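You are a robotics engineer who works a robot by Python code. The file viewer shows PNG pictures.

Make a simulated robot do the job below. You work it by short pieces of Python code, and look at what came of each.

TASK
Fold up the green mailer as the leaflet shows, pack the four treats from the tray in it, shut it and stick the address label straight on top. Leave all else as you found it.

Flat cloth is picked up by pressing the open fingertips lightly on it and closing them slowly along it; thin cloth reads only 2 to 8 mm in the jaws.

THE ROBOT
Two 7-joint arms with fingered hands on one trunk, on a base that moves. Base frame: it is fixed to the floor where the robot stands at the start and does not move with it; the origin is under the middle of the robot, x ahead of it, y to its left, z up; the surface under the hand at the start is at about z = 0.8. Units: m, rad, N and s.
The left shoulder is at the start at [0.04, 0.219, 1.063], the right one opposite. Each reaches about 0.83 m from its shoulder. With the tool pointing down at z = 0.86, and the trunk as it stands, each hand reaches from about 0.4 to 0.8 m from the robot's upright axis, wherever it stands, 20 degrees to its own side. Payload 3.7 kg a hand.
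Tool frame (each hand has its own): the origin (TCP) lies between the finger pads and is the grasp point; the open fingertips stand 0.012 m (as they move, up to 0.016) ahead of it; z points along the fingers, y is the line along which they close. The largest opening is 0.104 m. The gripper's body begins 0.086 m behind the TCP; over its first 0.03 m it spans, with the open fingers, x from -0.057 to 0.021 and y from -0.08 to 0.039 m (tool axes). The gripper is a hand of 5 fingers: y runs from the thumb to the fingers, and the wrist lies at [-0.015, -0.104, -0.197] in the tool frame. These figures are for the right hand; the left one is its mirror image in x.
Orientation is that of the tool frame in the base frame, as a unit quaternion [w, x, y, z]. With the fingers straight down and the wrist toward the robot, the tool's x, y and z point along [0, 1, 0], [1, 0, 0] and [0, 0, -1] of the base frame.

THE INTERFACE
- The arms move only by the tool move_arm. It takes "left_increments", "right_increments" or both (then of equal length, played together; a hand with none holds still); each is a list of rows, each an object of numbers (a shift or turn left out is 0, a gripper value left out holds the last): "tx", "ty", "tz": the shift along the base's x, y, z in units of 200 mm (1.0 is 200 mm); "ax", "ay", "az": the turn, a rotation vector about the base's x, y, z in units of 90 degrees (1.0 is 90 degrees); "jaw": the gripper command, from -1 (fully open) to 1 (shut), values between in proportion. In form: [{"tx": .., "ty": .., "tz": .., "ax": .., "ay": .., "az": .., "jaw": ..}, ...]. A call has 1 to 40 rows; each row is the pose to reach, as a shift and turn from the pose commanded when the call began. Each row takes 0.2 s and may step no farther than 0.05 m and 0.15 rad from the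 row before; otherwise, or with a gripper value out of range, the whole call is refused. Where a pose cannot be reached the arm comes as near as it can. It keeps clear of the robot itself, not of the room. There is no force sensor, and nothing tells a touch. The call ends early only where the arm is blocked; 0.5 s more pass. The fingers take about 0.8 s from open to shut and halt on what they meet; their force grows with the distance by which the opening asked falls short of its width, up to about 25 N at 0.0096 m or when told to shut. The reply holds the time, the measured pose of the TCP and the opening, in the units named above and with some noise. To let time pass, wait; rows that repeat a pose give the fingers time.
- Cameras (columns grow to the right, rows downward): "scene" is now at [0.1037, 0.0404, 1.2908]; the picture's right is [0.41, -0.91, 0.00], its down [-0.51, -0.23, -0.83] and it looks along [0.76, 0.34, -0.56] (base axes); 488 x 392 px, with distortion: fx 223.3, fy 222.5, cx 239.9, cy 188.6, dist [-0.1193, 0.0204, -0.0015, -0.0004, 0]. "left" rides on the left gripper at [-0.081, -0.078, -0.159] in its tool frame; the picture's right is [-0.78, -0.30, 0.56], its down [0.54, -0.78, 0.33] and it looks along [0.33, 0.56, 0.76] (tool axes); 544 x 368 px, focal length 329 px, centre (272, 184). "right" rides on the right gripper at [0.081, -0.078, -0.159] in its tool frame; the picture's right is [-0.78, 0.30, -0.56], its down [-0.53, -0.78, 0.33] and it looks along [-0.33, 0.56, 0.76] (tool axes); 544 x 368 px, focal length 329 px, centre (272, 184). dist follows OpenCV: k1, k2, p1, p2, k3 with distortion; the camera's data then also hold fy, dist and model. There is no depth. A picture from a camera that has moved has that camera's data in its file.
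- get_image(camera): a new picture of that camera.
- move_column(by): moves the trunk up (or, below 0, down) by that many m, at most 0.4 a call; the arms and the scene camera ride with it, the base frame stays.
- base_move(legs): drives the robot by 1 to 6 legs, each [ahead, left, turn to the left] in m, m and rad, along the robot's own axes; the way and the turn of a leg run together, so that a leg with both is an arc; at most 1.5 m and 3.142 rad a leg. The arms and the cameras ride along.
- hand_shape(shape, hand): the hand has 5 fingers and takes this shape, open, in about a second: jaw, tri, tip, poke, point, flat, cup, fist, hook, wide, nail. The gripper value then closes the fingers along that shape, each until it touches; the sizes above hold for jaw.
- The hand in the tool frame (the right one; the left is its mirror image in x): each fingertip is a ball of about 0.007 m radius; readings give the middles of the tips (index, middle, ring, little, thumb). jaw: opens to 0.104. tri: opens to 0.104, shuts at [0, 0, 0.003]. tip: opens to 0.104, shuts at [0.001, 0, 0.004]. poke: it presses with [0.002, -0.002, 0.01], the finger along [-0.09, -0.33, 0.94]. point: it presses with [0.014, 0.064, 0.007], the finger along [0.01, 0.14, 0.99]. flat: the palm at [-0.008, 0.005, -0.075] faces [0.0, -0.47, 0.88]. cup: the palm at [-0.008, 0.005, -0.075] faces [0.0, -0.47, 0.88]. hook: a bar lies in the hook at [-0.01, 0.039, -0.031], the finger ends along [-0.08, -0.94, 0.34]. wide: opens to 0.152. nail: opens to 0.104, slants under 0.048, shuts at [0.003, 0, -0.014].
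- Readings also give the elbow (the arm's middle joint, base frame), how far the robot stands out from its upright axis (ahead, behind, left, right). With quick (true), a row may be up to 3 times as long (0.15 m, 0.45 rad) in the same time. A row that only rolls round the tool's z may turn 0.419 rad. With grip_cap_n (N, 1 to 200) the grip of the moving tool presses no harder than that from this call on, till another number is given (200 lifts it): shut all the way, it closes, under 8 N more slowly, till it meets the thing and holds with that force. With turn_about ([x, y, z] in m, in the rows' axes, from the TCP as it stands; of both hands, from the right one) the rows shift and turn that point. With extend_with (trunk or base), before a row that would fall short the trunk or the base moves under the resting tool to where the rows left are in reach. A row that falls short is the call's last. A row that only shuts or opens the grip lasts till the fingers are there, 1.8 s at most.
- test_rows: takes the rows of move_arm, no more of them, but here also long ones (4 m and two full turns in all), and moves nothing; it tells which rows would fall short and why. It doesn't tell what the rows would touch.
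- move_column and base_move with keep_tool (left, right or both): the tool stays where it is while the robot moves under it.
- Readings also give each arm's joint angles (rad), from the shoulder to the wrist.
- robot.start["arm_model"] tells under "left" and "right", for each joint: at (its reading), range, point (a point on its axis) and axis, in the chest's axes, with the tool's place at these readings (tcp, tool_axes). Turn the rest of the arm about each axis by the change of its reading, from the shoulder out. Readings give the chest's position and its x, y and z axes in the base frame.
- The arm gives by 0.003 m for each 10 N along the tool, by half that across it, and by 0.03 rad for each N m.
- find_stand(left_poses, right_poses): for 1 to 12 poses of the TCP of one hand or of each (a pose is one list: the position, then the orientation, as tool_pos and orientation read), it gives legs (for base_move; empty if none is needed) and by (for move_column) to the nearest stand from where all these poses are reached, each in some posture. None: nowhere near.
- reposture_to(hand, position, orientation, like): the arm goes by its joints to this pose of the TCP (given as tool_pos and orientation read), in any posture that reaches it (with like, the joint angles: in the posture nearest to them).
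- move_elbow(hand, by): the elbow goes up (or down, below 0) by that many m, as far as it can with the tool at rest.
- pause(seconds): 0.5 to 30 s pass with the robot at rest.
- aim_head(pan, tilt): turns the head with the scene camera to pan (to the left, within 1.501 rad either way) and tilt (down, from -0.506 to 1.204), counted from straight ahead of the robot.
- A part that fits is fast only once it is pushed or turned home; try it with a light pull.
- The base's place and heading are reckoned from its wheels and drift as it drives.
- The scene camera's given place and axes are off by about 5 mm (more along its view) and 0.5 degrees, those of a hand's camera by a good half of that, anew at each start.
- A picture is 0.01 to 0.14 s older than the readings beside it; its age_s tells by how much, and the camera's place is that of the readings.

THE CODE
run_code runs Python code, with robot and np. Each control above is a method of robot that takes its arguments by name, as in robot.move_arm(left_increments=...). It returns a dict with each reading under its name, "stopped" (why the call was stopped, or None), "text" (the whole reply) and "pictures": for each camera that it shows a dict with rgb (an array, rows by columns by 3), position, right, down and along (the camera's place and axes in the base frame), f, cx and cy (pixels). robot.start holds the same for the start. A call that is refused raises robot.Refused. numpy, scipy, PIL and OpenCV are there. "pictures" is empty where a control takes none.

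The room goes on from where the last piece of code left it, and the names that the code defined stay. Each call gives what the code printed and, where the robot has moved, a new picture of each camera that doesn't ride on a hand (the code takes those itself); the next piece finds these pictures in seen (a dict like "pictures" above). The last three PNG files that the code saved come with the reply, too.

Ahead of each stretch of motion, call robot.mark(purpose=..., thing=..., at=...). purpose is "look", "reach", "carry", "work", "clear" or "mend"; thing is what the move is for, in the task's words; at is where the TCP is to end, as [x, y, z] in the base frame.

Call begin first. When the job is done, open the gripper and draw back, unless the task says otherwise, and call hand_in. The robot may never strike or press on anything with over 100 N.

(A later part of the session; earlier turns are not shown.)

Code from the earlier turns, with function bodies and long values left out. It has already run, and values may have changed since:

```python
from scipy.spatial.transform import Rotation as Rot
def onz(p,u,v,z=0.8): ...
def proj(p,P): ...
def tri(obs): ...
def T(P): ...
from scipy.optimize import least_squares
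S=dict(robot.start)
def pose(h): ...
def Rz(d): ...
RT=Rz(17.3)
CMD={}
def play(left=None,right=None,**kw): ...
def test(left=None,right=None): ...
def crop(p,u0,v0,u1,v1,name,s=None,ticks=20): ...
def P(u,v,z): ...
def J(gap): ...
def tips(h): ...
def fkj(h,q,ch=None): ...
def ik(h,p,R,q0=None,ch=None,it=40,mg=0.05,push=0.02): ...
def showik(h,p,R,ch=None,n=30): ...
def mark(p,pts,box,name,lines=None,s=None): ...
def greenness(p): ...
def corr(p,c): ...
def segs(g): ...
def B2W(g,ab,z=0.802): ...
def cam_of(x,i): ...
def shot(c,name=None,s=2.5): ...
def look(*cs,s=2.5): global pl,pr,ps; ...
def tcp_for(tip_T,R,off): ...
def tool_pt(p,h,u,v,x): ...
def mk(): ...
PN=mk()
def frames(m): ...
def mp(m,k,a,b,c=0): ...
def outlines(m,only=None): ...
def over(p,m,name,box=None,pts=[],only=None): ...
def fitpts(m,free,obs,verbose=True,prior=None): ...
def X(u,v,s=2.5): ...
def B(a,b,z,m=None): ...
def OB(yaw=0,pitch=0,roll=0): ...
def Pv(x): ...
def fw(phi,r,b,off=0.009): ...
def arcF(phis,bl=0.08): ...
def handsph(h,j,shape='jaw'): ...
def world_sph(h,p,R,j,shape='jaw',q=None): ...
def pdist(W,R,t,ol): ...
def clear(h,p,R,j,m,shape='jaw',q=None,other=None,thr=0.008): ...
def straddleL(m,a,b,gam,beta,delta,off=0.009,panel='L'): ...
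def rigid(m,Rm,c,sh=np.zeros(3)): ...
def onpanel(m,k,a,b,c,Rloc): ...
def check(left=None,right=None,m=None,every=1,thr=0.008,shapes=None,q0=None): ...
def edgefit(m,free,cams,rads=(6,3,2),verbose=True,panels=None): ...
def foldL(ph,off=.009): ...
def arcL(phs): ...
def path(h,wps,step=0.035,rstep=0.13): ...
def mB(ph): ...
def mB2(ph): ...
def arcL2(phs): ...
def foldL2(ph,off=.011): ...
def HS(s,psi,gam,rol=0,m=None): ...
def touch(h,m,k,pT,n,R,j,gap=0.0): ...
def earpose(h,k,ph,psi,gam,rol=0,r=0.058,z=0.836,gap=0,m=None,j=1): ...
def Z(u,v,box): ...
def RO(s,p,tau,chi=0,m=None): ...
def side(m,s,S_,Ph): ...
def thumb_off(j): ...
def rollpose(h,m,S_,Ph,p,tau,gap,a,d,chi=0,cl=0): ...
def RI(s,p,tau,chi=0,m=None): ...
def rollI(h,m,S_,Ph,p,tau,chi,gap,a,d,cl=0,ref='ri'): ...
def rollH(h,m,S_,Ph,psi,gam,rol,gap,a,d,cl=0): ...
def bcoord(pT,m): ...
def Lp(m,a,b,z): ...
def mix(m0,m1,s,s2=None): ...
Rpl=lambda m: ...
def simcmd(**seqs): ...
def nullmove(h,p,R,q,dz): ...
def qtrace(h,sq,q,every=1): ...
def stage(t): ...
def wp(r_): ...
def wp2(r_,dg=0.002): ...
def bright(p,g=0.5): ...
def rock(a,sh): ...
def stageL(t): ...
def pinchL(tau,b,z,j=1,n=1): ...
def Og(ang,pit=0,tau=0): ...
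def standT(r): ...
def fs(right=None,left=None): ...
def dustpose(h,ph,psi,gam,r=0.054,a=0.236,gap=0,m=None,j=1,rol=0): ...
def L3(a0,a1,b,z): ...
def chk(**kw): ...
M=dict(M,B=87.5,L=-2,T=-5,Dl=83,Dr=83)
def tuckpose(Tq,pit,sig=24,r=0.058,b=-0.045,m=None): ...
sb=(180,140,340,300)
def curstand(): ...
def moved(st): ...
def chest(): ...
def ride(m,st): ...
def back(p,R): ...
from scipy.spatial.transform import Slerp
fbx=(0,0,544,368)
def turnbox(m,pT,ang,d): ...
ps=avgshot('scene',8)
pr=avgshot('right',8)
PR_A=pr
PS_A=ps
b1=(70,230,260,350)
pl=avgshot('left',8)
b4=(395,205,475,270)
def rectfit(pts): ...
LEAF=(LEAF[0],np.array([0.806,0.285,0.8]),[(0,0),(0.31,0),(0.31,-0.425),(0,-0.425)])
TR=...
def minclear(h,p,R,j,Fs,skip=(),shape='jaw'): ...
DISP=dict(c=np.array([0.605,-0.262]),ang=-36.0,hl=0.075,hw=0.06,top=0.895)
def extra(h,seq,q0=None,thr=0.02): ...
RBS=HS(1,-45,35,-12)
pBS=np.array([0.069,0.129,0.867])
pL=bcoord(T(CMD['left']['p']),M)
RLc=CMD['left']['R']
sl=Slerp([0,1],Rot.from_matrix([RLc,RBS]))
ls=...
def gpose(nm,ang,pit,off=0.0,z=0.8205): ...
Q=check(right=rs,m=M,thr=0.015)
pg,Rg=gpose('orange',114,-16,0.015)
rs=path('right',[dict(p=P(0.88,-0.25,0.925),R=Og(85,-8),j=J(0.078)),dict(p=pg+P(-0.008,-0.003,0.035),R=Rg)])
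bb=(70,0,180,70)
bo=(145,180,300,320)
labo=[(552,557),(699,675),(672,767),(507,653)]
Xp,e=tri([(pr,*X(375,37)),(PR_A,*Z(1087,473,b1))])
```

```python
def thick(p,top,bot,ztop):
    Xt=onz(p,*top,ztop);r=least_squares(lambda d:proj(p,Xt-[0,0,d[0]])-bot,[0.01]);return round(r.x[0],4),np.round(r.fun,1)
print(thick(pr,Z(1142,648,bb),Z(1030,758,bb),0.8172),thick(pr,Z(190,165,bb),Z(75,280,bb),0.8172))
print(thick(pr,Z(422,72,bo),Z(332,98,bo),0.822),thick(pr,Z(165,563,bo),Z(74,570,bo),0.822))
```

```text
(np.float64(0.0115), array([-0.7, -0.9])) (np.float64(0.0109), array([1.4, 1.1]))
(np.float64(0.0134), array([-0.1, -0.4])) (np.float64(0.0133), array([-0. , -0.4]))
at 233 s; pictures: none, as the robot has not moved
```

```python
TR['orange']=(0.985,-0.2637,23.8,0.048,0.014)
pg,Rg=gpose('orange',113.8,-15,0.013,0.821);pg=pg-P(0.0012,0.0004,0)
rs=path('right',[dict(p=pg+P(0,0,0.012),R=Rg,j=J(0.07),n=1),dict(p=pg,j=J(0.066),n=1)]);rs+=[(pg,Rg,J(0.02))]
play(right=rs,grip_cap_n=14);print(S['right_fingertips'],tips('right'))
look('right')
```

```text
right T [ 0.9728 -0.268   0.82  ] err mm [ 0.9  1.3 -1. ] rot [ 0.2 -0.3  0.4] gap 0.0457 q [ 1.07  0.81 -0.91  0.39  1.88 -1.44 -2.17] elb [ 0.7  -0.37  1.08]
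    index [ 0.9546 -0.241   0.8144] thumb [ 0.9838 -0.2939  0.8174] tool [0.0069, 0.0321, 0.004] [0.0012, -0.0281, 0.0023]
[[0.0069, 0.0321, 0.004], [-0.0113, 0.0317, 0.0046], [-0.0275, 0.0269, -0.0009], [-0.0423, 0.0279, -0.0119], [0.0012, -0.0281, 0.0023]] [[ 0.9546 -0.241   0.8144]
 [ 0.9709 -0.2341  0.8186]
 [ 0.9858 -0.2327  0.8282]
 [ 0.9957 -0.2272  0.8427]
 [ 0.9838 -0.2939  0.8174]]
at 234 s; pictures: scene, right.png
```

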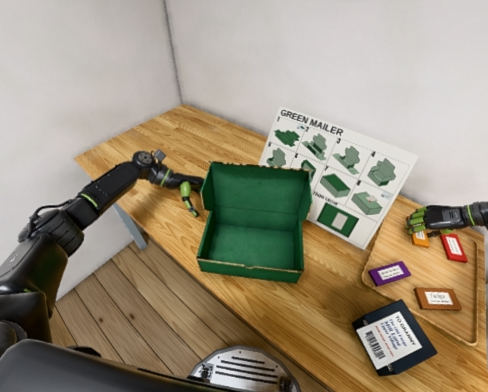

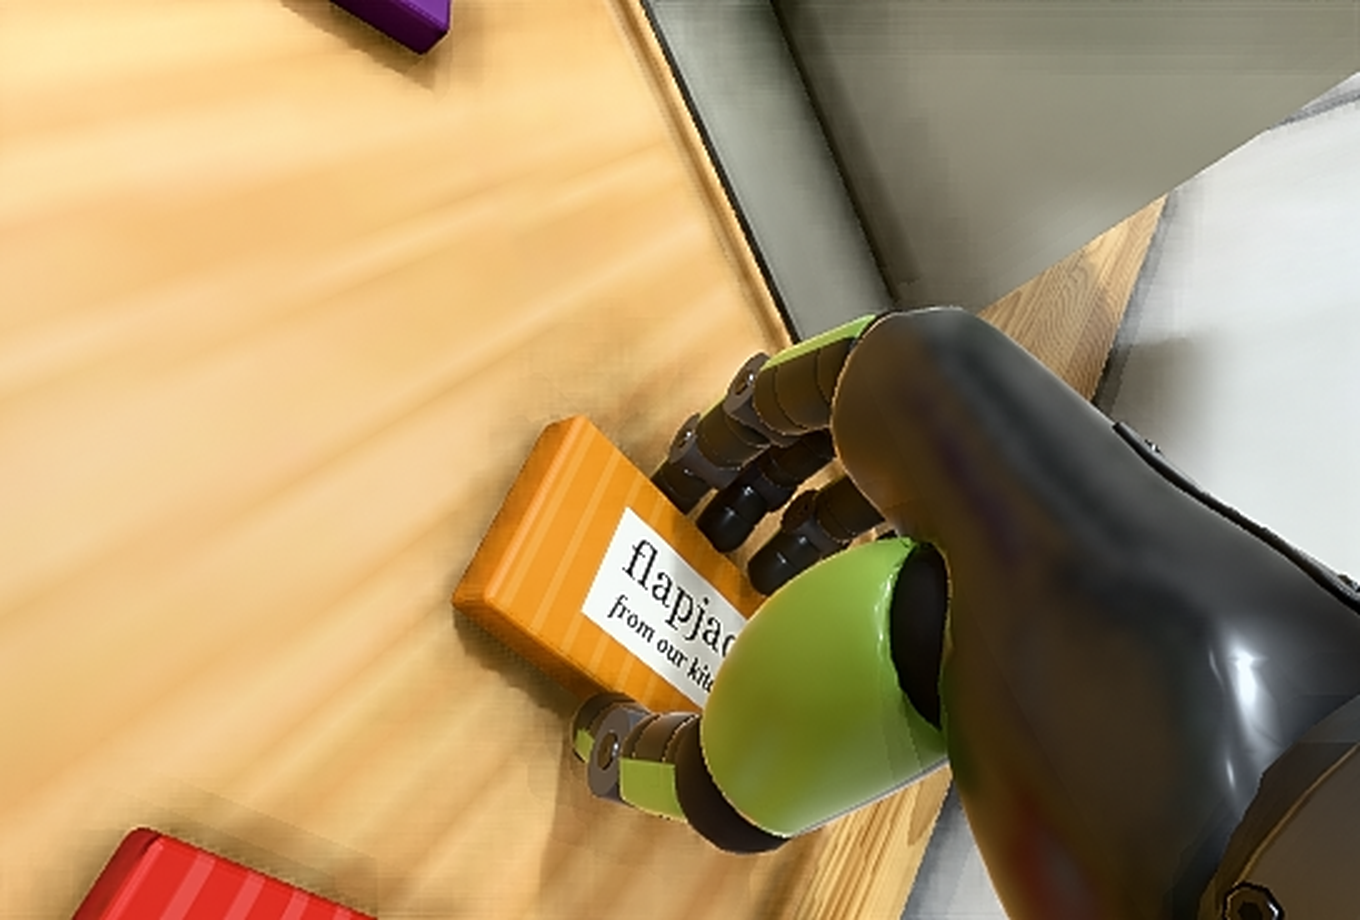

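```python
def hold(nm,ln=0.111):
    u,v,al,w,t=TR[nm];p,R=pose('right');G=np.array([[a,b,c] for a in np.linspace(-ln/2,ln/2,9) for b in np.linspace(-w/2,w/2,5) for c in(0,t)])
    return ((G@Rz(al).T+[u,v,0.806])@RT.T-p)@R
def heldcheck(seq,H,m,thr=0.012):
    F=frames(m)
    for i,(p,R,j) in enumerate(seq):
        W=(H@R.T+p)@RT;o=[(k,round(1000*(pdist(W,*F[k],PN[k][3]).min()-0.0013))) for k in F if k[0]!='E']+[('leaf',round(1000*pdist(W,*LEAF).min()))]
        Lc=(W-[*DISP['c'],0])@Rz(DISP['ang']);o.append(('disp',round(1000*np.linalg.norm(np.maximum(0,np.c_[abs(Lc[:,0])-DISP['hl'],abs(Lc[:,1])-DISP['hw'],Lc[:,2]-DISP['top']]),axis=1).min())))
        o=[x for x in o if x[1]<thr*1000]
        if o:print('  held',i,o)
obs=[(pl,'base',0.081,0.129,*X(658,650)),(pl,'Sl',(0.0,0.129),(0.05,0.129),*X(945,917))]
look('scene');over(ps,M,'o1',sb);over(pl,M,'o2')
H=hold('orange');pg,Rg=CMD['right']['p'],CMD['right']['R']
Rp=Og(M['th']+90,-15)
rs=path('right',[dict(p=pg+P(-0.004,0,0.015),n=1),dict(p=pg+P(-0.03,0.004,0.055),n=2),dict(p=P(0.79,-0.21,0.93),step=0.04),dict(p=Lp(M,-0.065,-0.15,0.935),R=Rp,step=0.04),dict(p=Lp(M,-0.05,-0.07,0.93),n=2),dict(p=Lp(M,-0.014,-0.046,0.905),n=2)])
print(len(rs));Q=check(right=rs,m=M,thr=0.015);extra('right',rs);heldcheck(rs,H,M,0.02)
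```

```text
18
r 17 [0.62  0.079 0.905]  [ 0.96  0.59 -1.13  2.02  1.14 -1.15 -0.43] 
  held 14 [('Dr', 17)]
at 234 s; pictures: scene.png, o1.png, o2.png
```

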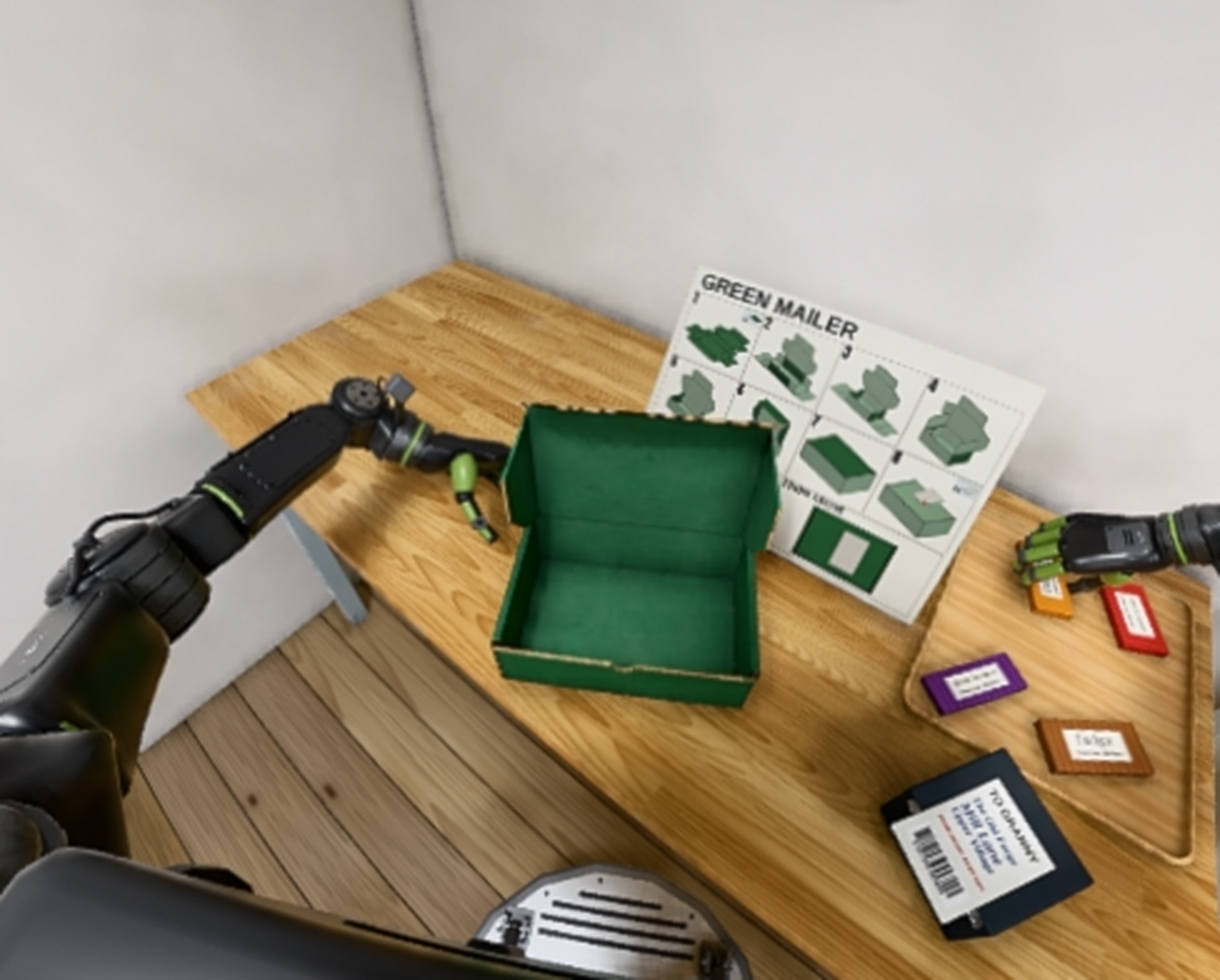

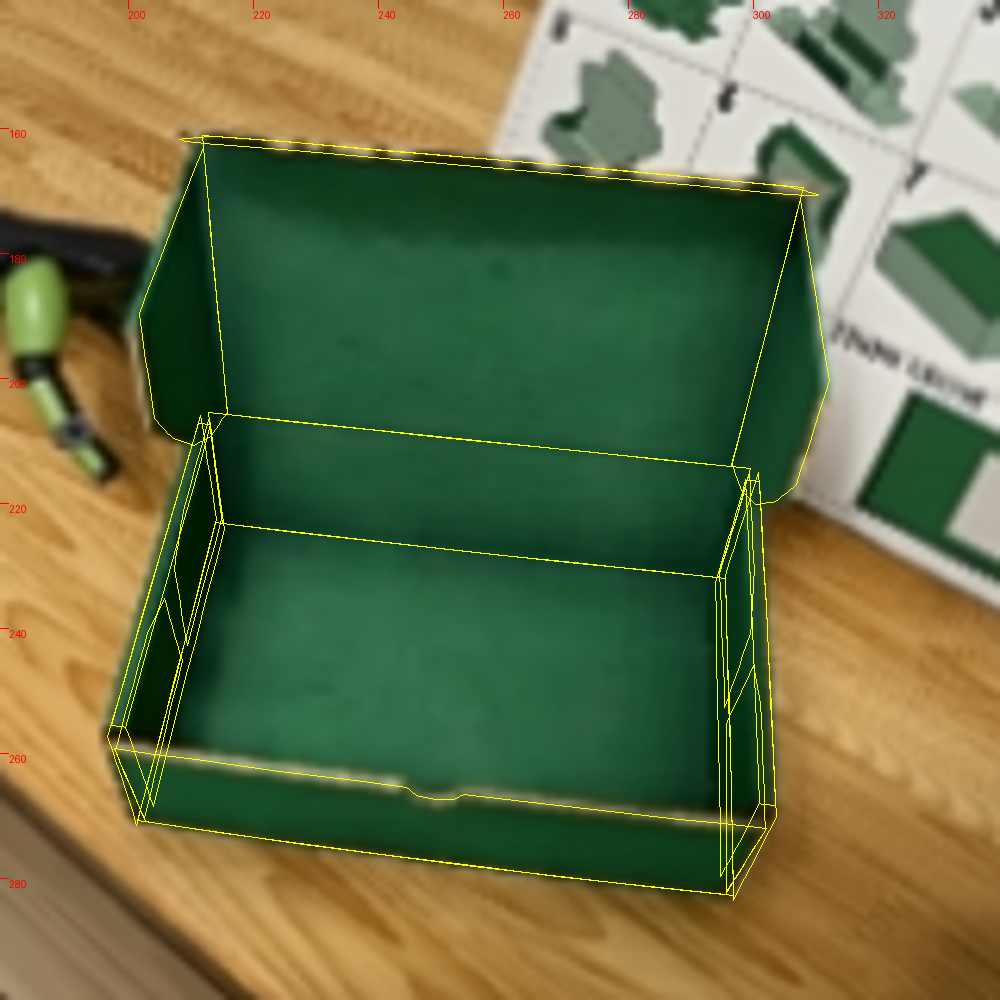

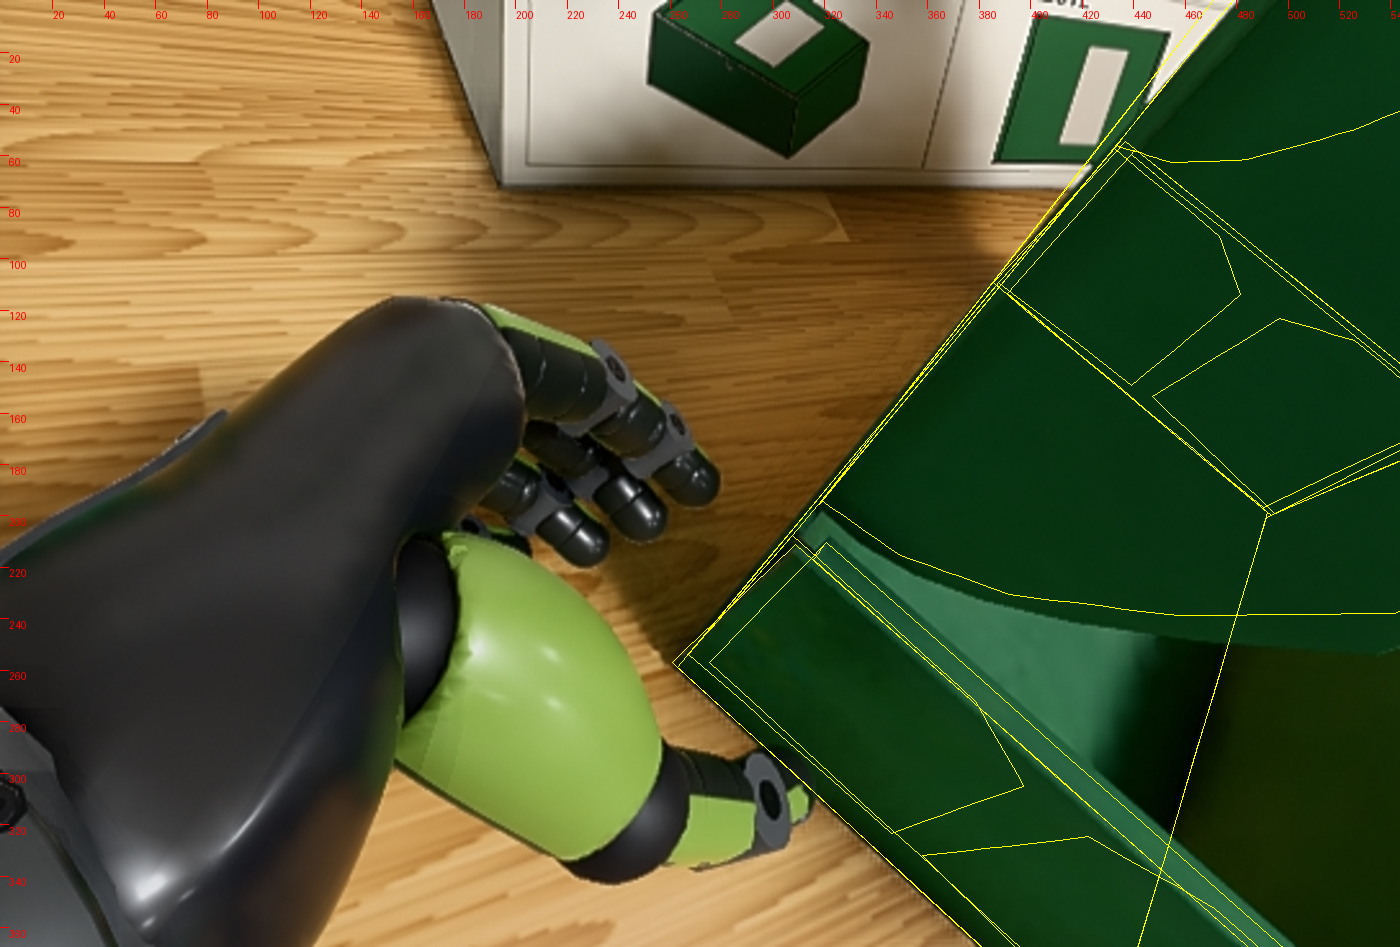

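```python
M.update(v=0.1265,th=31.8)
robot.mark(purpose='carry',thing='orange treat (flapjack)',at=[float(x) for x in Lp(M,-0.013,-0.046,0.82)])
play(right=rs);look('right');over(pr,M,'o1',pts=list((H@pose('right')[1].T+pose('right')[0])@RT)[1::2])
```

```text
right T [0.6202 0.078  0.9032] err mm [ 0.1 -1.  -1.8] rot [-0.3 -0.2  0.1] gap 0.0453 q [ 1.    0.61 -1.17  2.01  1.16 -1.12 -0.42] elb [ 0.69 -0.31  1.04]
    index [0.5986 0.1023 0.8973] thumb [0.6357 0.0545 0.9001] tool [0.0069, 0.0321, 0.004] [0.0001, -0.0281, 0.0034]
at 239 s; pictures: scene, right.png, o1.png
```

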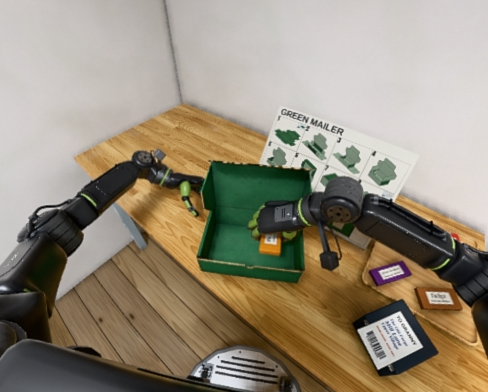

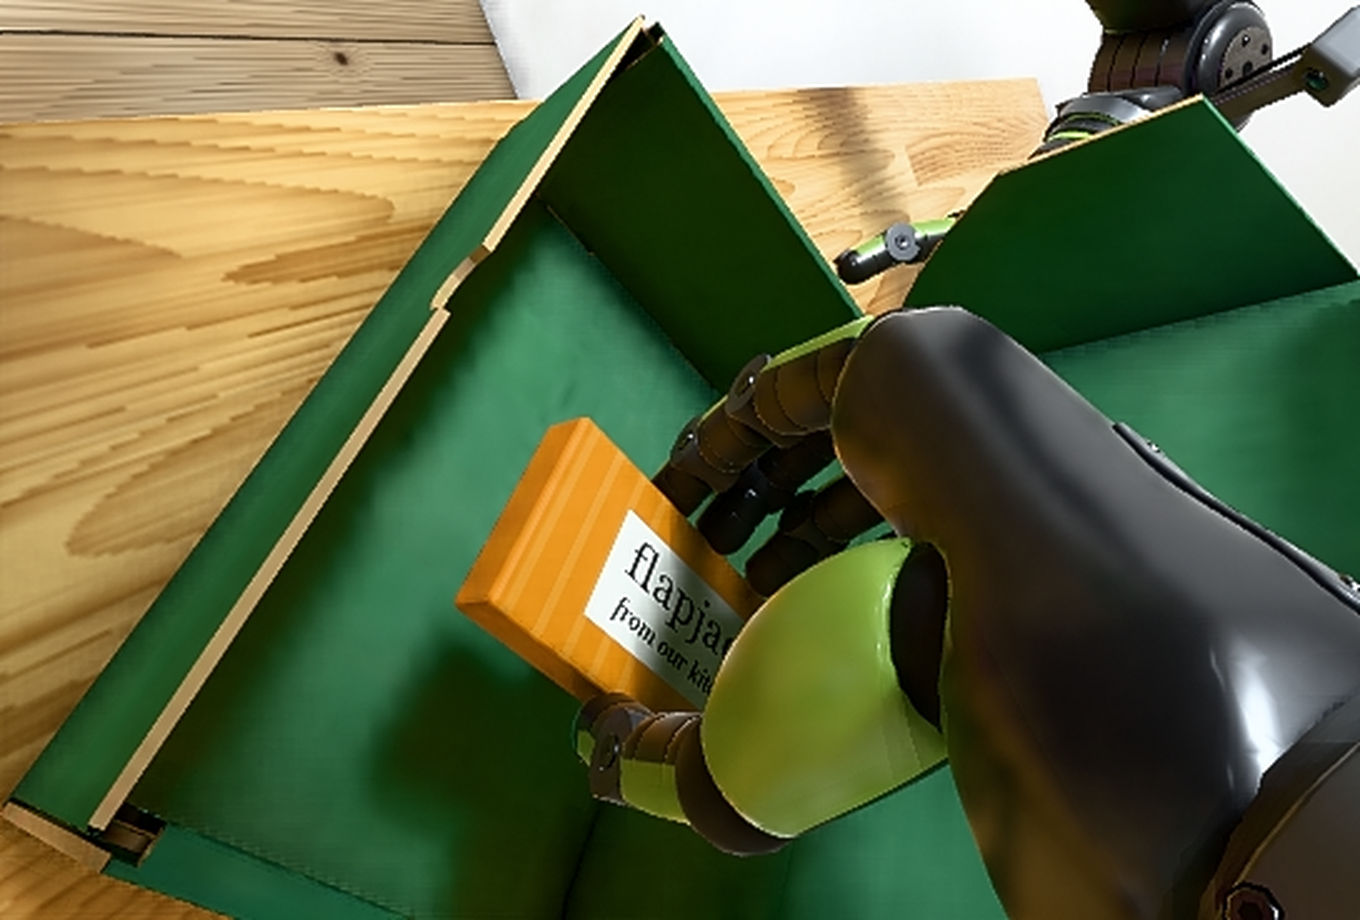

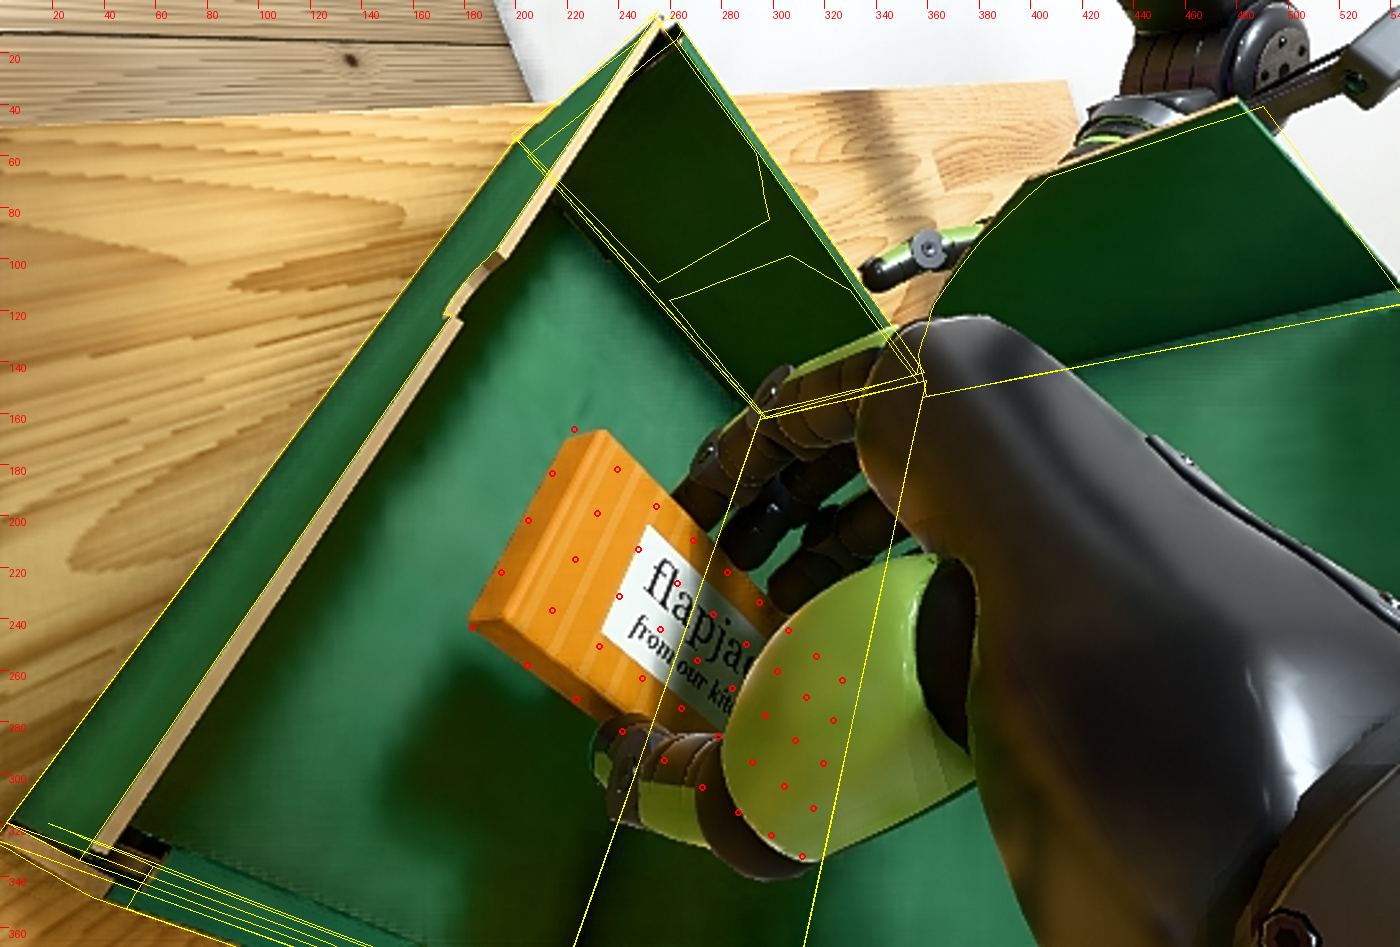

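```python
pp=Lp(M,-0.014,-0.046,0.8195)
rs=path('right',[dict(p=pp+[0,0,0.012],n=2),dict(p=pp,n=1)]);rs+=[(pp,Rp,J(0.06))]
Q=check(right=rs,m=M,thr=0.010);heldcheck(rs[:-1],H,M,0.008)
play(right=rs)
pg,Rg=gpose('purple',50.8,0,0.003,0.820)
rs=path('right',[dict(p=pp+[0,0,0.05],j=J(0.064),n=2),dict(p=Lp(M,-0.035,-0.055,0.915),n=1),dict(p=Lp(M,-0.05,-0.15,0.925),R=Og(M['th']+72,-11),n=3),dict(p=pg+P(-0.02,0.035,0.085),R=Og(60,-2),j=J(0.07),step=0.04,rstep=0.14),dict(p=pg+[0,0,0.03],R=Rg,n=2)])
print(len(rs));Q,txt=chk(right=rs,m=M,thr=0.012);extra('right',rs)
look('right')
```

```text
r 2 [0.62  0.08  0.819]   base:ix 4,th 5,mi 8,ix_ 9 | table:ix 7,th 9
r 3 [0.62  0.08  0.819]  [ 0.86  0.59 -1.25  1.89  1.04 -0.96 -0.51] base:ix 4,th 5,mi 8,ix_ 9 | table:ix 7,th 9
  held 2 [('base', 2)]
right T [0.6205 0.0791 0.815 ] err mm [ 0.1 -1.  -4.5] rot [-0.3 -0.2  0.1] gap 0.0615 q [ 0.85  0.59 -1.24  1.9   1.04 -0.96 -0.52] elb [ 0.67 -0.32  1.  ]
    index [0.5944 0.1112 0.8091] thumb [0.6409 0.0469 0.8121] tool [0.0065, 0.0411, 0.0041] [0.0004, -0.0381, 0.0032]
15
r 6 [ 0.645 -0.027  0.925]   Dr:li_ 11
r 14 [ 0.78  -0.219  0.85 ]  [ 0.57  1.51 -1.01  2.07  1.05 -0.6   0.4 ]
at 241 s; pictures: scene, right.png
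```

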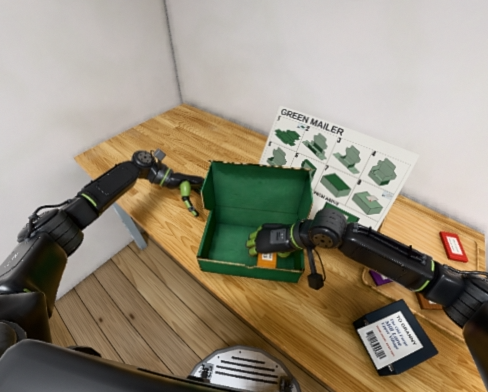

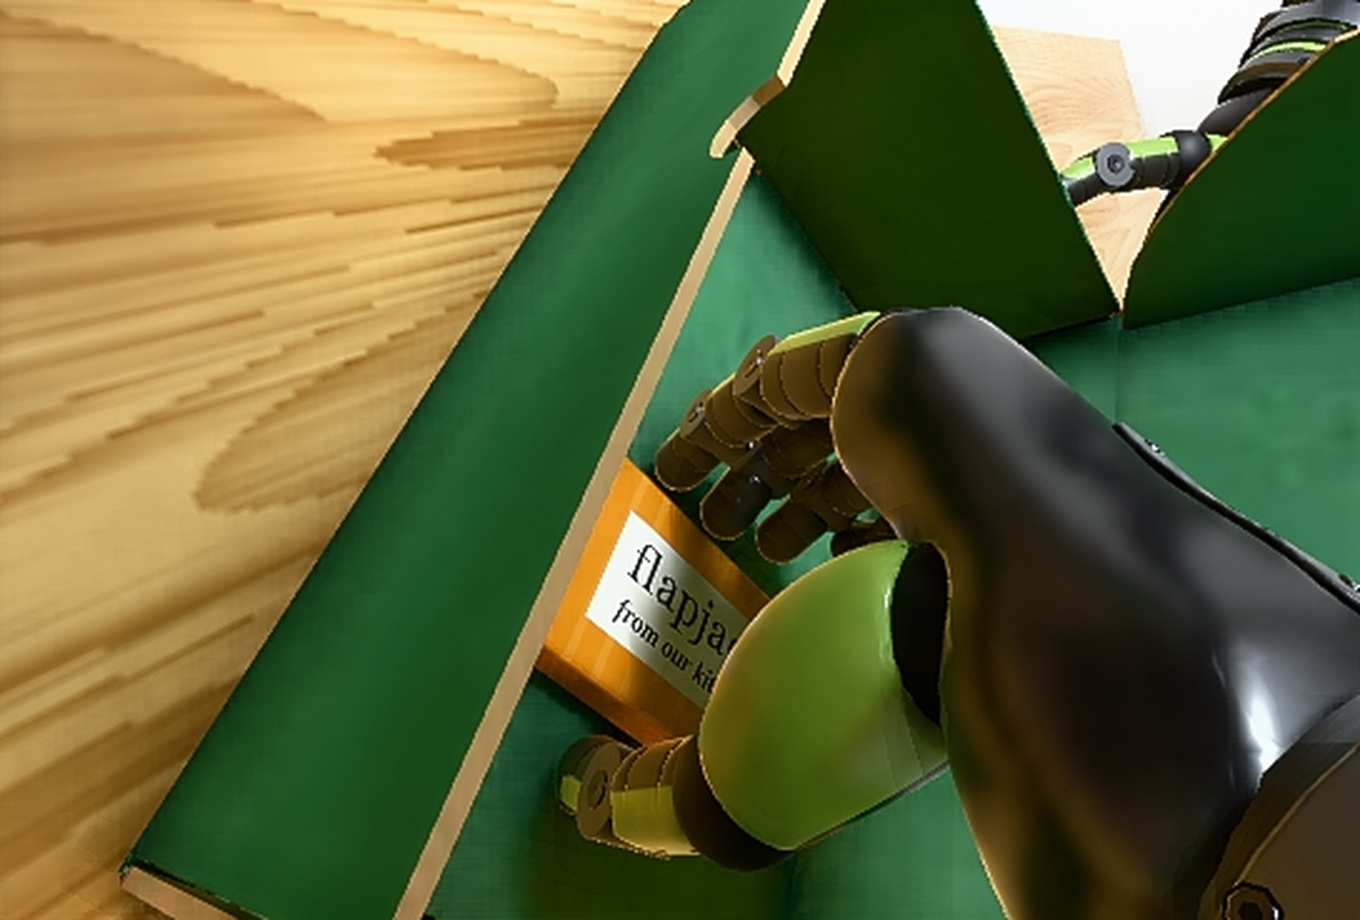

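```python
rs=path('right',[dict(p=pp+[0,0,0.05],j=J(0.064),n=2),dict(p=Lp(M,-0.04,-0.055,0.915),n=1),dict(p=Lp(M,-0.062,-0.15,0.925),R=Og(M['th']+74,-11),n=3),dict(p=pg+P(-0.025,0.035,0.085),R=Og(60,-2),j=J(0.07),step=0.04,rstep=0.14),dict(p=pg+[0,0,0.025],R=Rg,n=2)])
Q,txt=chk(right=rs,m=M,thr=0.012);extra('right',rs)
robot.mark(purpose='reach',thing='purple treat (plum leather)',at=[float(x) for x in pg])
play(right=rs);look('right','scene')
def outl(nm,ln=0.111):
    u,v,al,w,t=TR[nm];return [np.array([[a*ln/2,b*w/2,0.806+t] for a,b in[(-1,-1),(1,-1),(1,1),(-1,1),(-1,-1)]])@Rz(al).T+[u,v,0]]
mark(pr,[],fbx,'o1',outl('purple')+outl('brown')+outl('red'))
```

```text
r 14 [ 0.78  -0.219  0.845]  [ 0.57  1.5  -1.02  2.06  1.04 -0.59  0.4 ] 

right T [ 0.7824 -0.2203  0.8432] err mm [ 2.1 -1.6 -1.8] rot [-0.3  0.   0.1] gap 0.0699 q [ 0.54  1.49 -1.    2.05  1.03 -0.58  0.39] elb [ 0.59 -0.55  1.15]
    index [ 0.8047 -0.1843  0.8393] thumb [ 0.755  -0.2535  0.8402] tool [0.0054, 0.0421, 0.0037] [0.0004, -0.043, 0.0032]
at 245 s; pictures: scene, right.png, scene.png, o1.png
```

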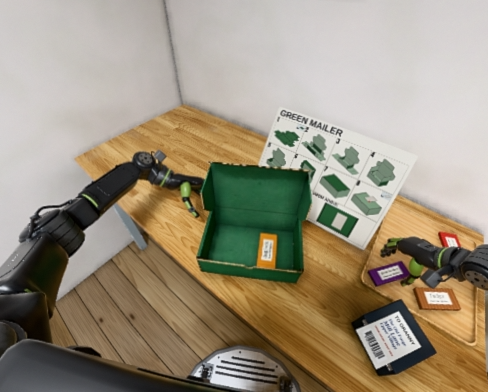

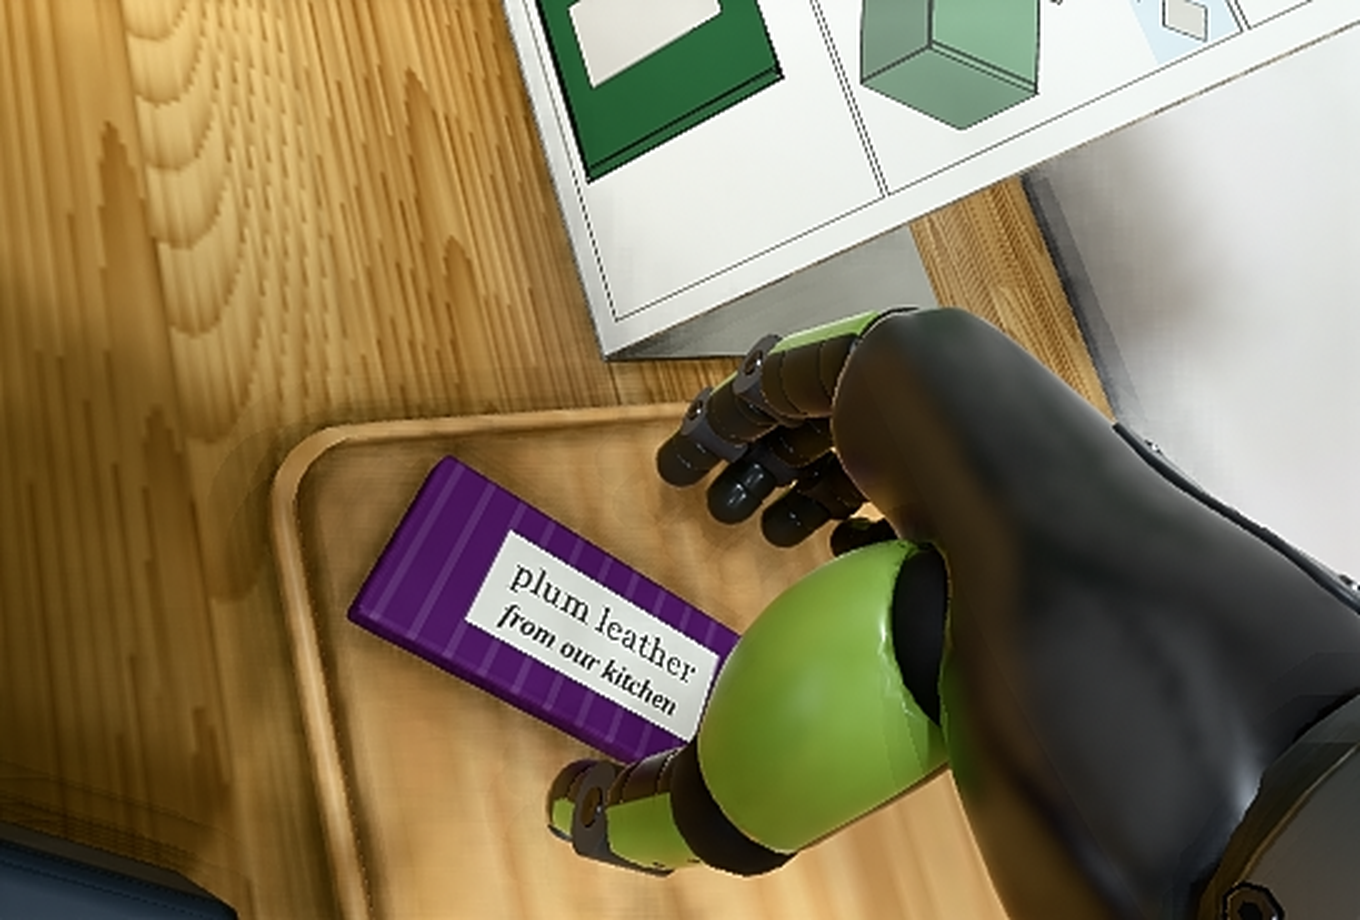

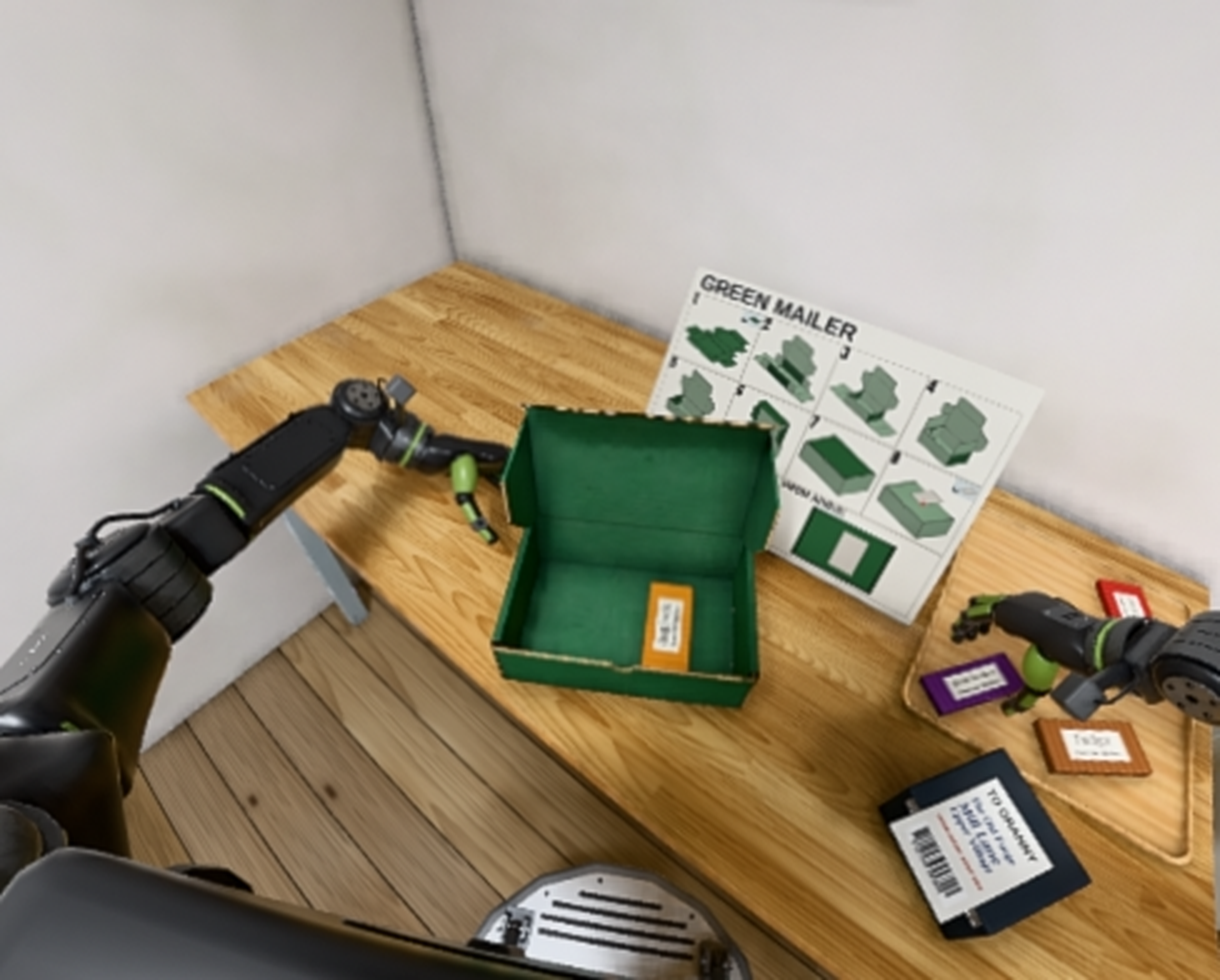

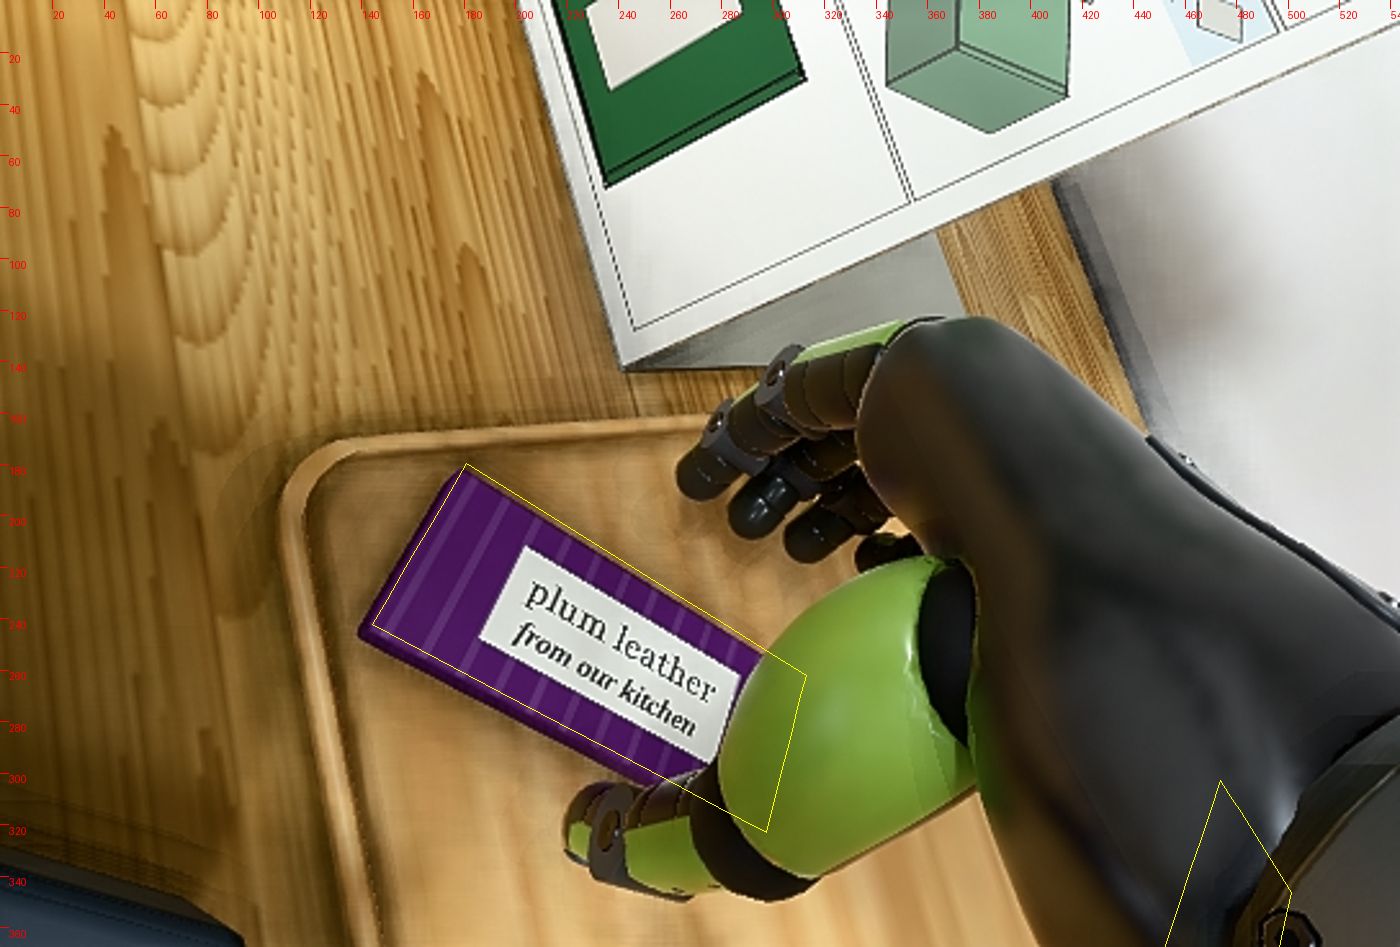

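```python
TR['purple']=(0.7816,-0.221,-39.2,0.044,0.0113)
pg,Rg=gpose('purple',50.8,0,0.003,0.819);pg=pg-P(0.002,-0.0015,0)
rs=path('right',[dict(p=pg+P(0,0,0.008),R=Rg,j=J(0.064),n=1),dict(p=pg,j=J(0.06),n=1)]);rs+=[(pg,Rg,J(0.02))]
play(right=rs);print(tips('right'))
look('right')
H=hold('purple',0.114);Rp=Og(M['th'],0)
rs=path('right',[dict(p=pg+P(0,0,0.015),n=1),dict(p=pg+P(-0.015,0.02,0.065),n=2),dict(p=Lp(M,-0.05,-0.19,0.92),R=Og(M['th']+30),step=0.04),dict(p=Lp(M,-0.06,-0.10,0.92),n=3),dict(p=Lp(M,-0.035,-0.02,0.918),R=Og(M['th']+15),n=2),dict(p=Lp(M,-0.003,0.048,0.90),R=Rp,n=2),dict(p=Lp(M,-0.003,0.05,0.83),n=2),dict(p=Lp(M,-0.003,0.05,0.8175),n=1)])
print(len(rs));Q=check(right=rs,m=M,thr=0.015);extra('right',rs);heldcheck(rs,H,M,0.015)
```

```text
right T [ 0.7786 -0.2169  0.8169] err mm [ 1.4  0.7 -2.1] rot [-0.4  0.1  0.1] gap 0.0397 q [ 0.5   1.45 -1.02  2.01  0.94 -0.55  0.44] elb [ 0.59 -0.54  1.14]
    index [ 0.7909 -0.1919  0.8121] thumb [ 0.7603 -0.2379  0.8143] tool [0.0062, 0.0271, 0.0046] [0.001, -0.0279, 0.0028]
[[ 0.7909 -0.1919  0.8121]
 [ 0.8043 -0.2035  0.8127]
 [ 0.8159 -0.2144  0.8173]
 [ 0.8268 -0.224   0.8288]
 [ 0.7603 -0.2379  0.8143]]
18
r 9 [ 0.628 -0.014  0.92 ]   Dr:ri_ 14
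r 10 [0.61 0.01 0.92]   Dr:li_ 15
r 17 [0.579 0.167 0.817]  [ 0.85  0.06 -1.4   1.69  0.22 -1.65  1.39] base:ix 3,mi 3,th 3,ri 7 | table:ix 6,mi 6,th 6,ri 10
  held 17 [('base', 3)]
at 247 s; pictures: scene, right.png
```

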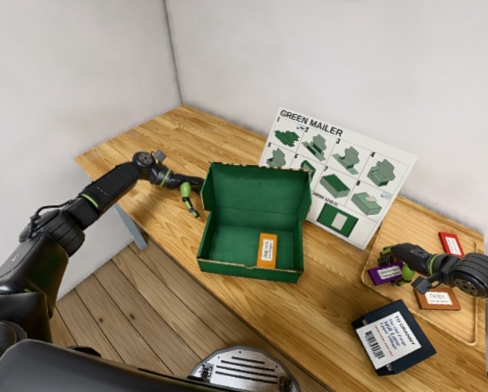

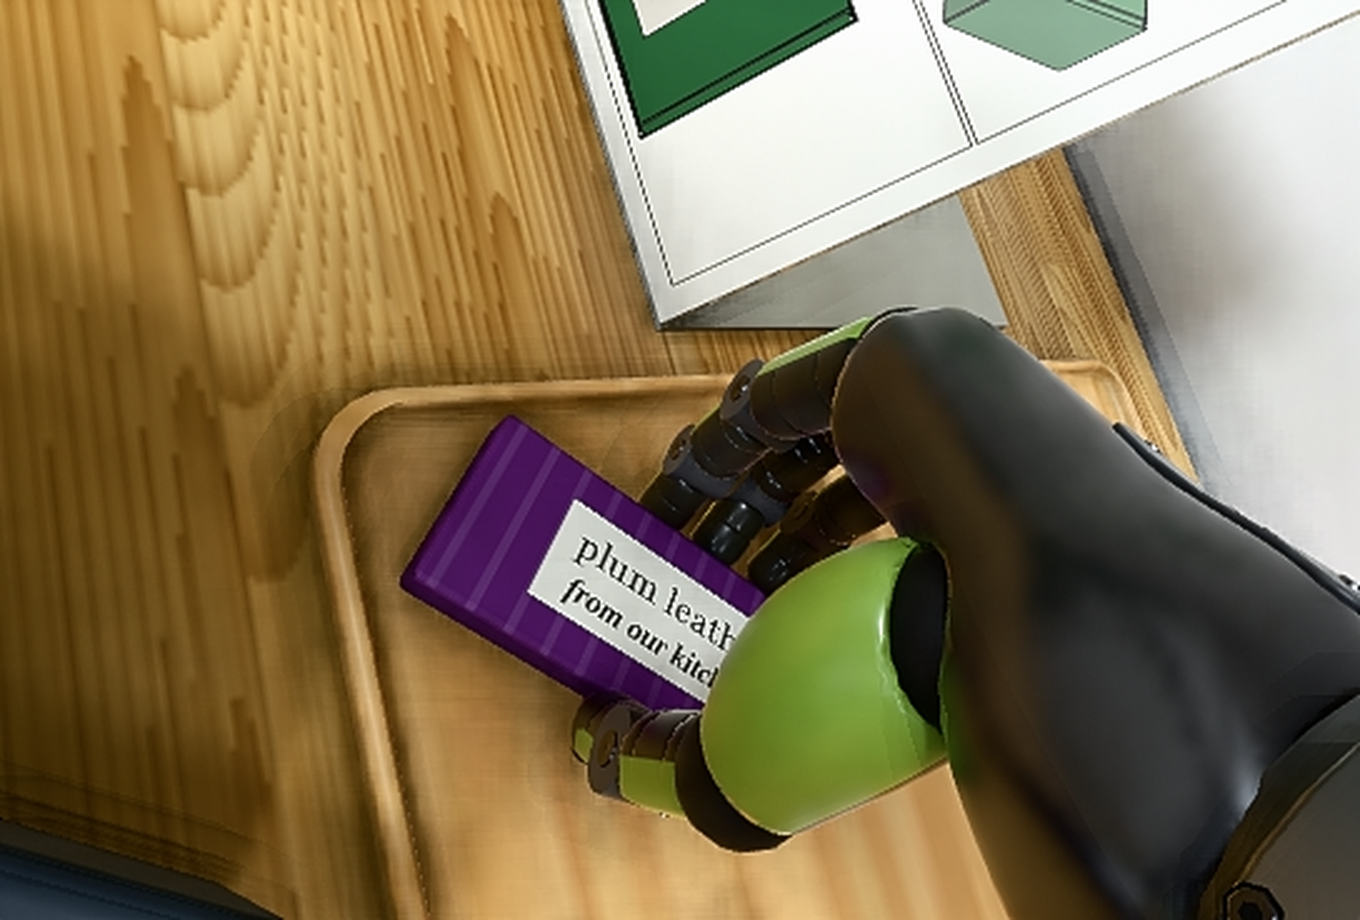

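```python
pp=Lp(M,-0.003,0.052,0.8175)
rs=path('right',[dict(p=pg+P(0,0,0.015),n=1),dict(p=pg+P(-0.015,0.02,0.065),n=2),dict(p=Lp(M,-0.052,-0.19,0.92),R=Og(M['th']+30),step=0.04),dict(p=Lp(M,-0.064,-0.10,0.92),n=3),dict(p=Lp(M,-0.038,-0.02,0.918),R=Og(M['th']+15),n=2),dict(p=Lp(M,-0.004,0.048,0.90),R=Rp,n=2),dict(p=pp+[0,0,0.018],n=2)])
r=test(right=rs+path('right',[dict(p=pp,R=Rp)])[-1:])
if 'every row' in r['text']:
    robot.mark(purpose='carry',thing='purple treat (plum leather)',at=[float(x) for x in pp])
    play(right=rs);look('right');over(pr,M,'o1',pts=list((H@pose('right')[1].T+pose('right')[0])@RT)[1::2])
```

```text
every row is in reach
right fingertips at the last pose, as now bent (base frame): [[0.516, 0.358, 0.812], [0.529, 0.347, 0.812], [0.541, 0.335, 0.816], [0.55, 0.324, 0.828], [0.484, 0.313, 0.813]]
right T [0.5776 0.1687 0.8334] err mm [-0.5 -0.4 -2.1] rot [-0.2  0.1  0.4] gap 0.0383 q [ 0.89  0.07 -1.38  1.74  0.26 -1.7   1.39] elb [ 0.62 -0.17  0.98]
    index [0.5967 0.1877 0.8288] thumb [0.5539 0.1534 0.8306] tool [0.0059, 0.0263, 0.0045] [-0.0003, -0.0282, 0.0029]
at 251 s; pictures: scene, right.png, o1.png
```

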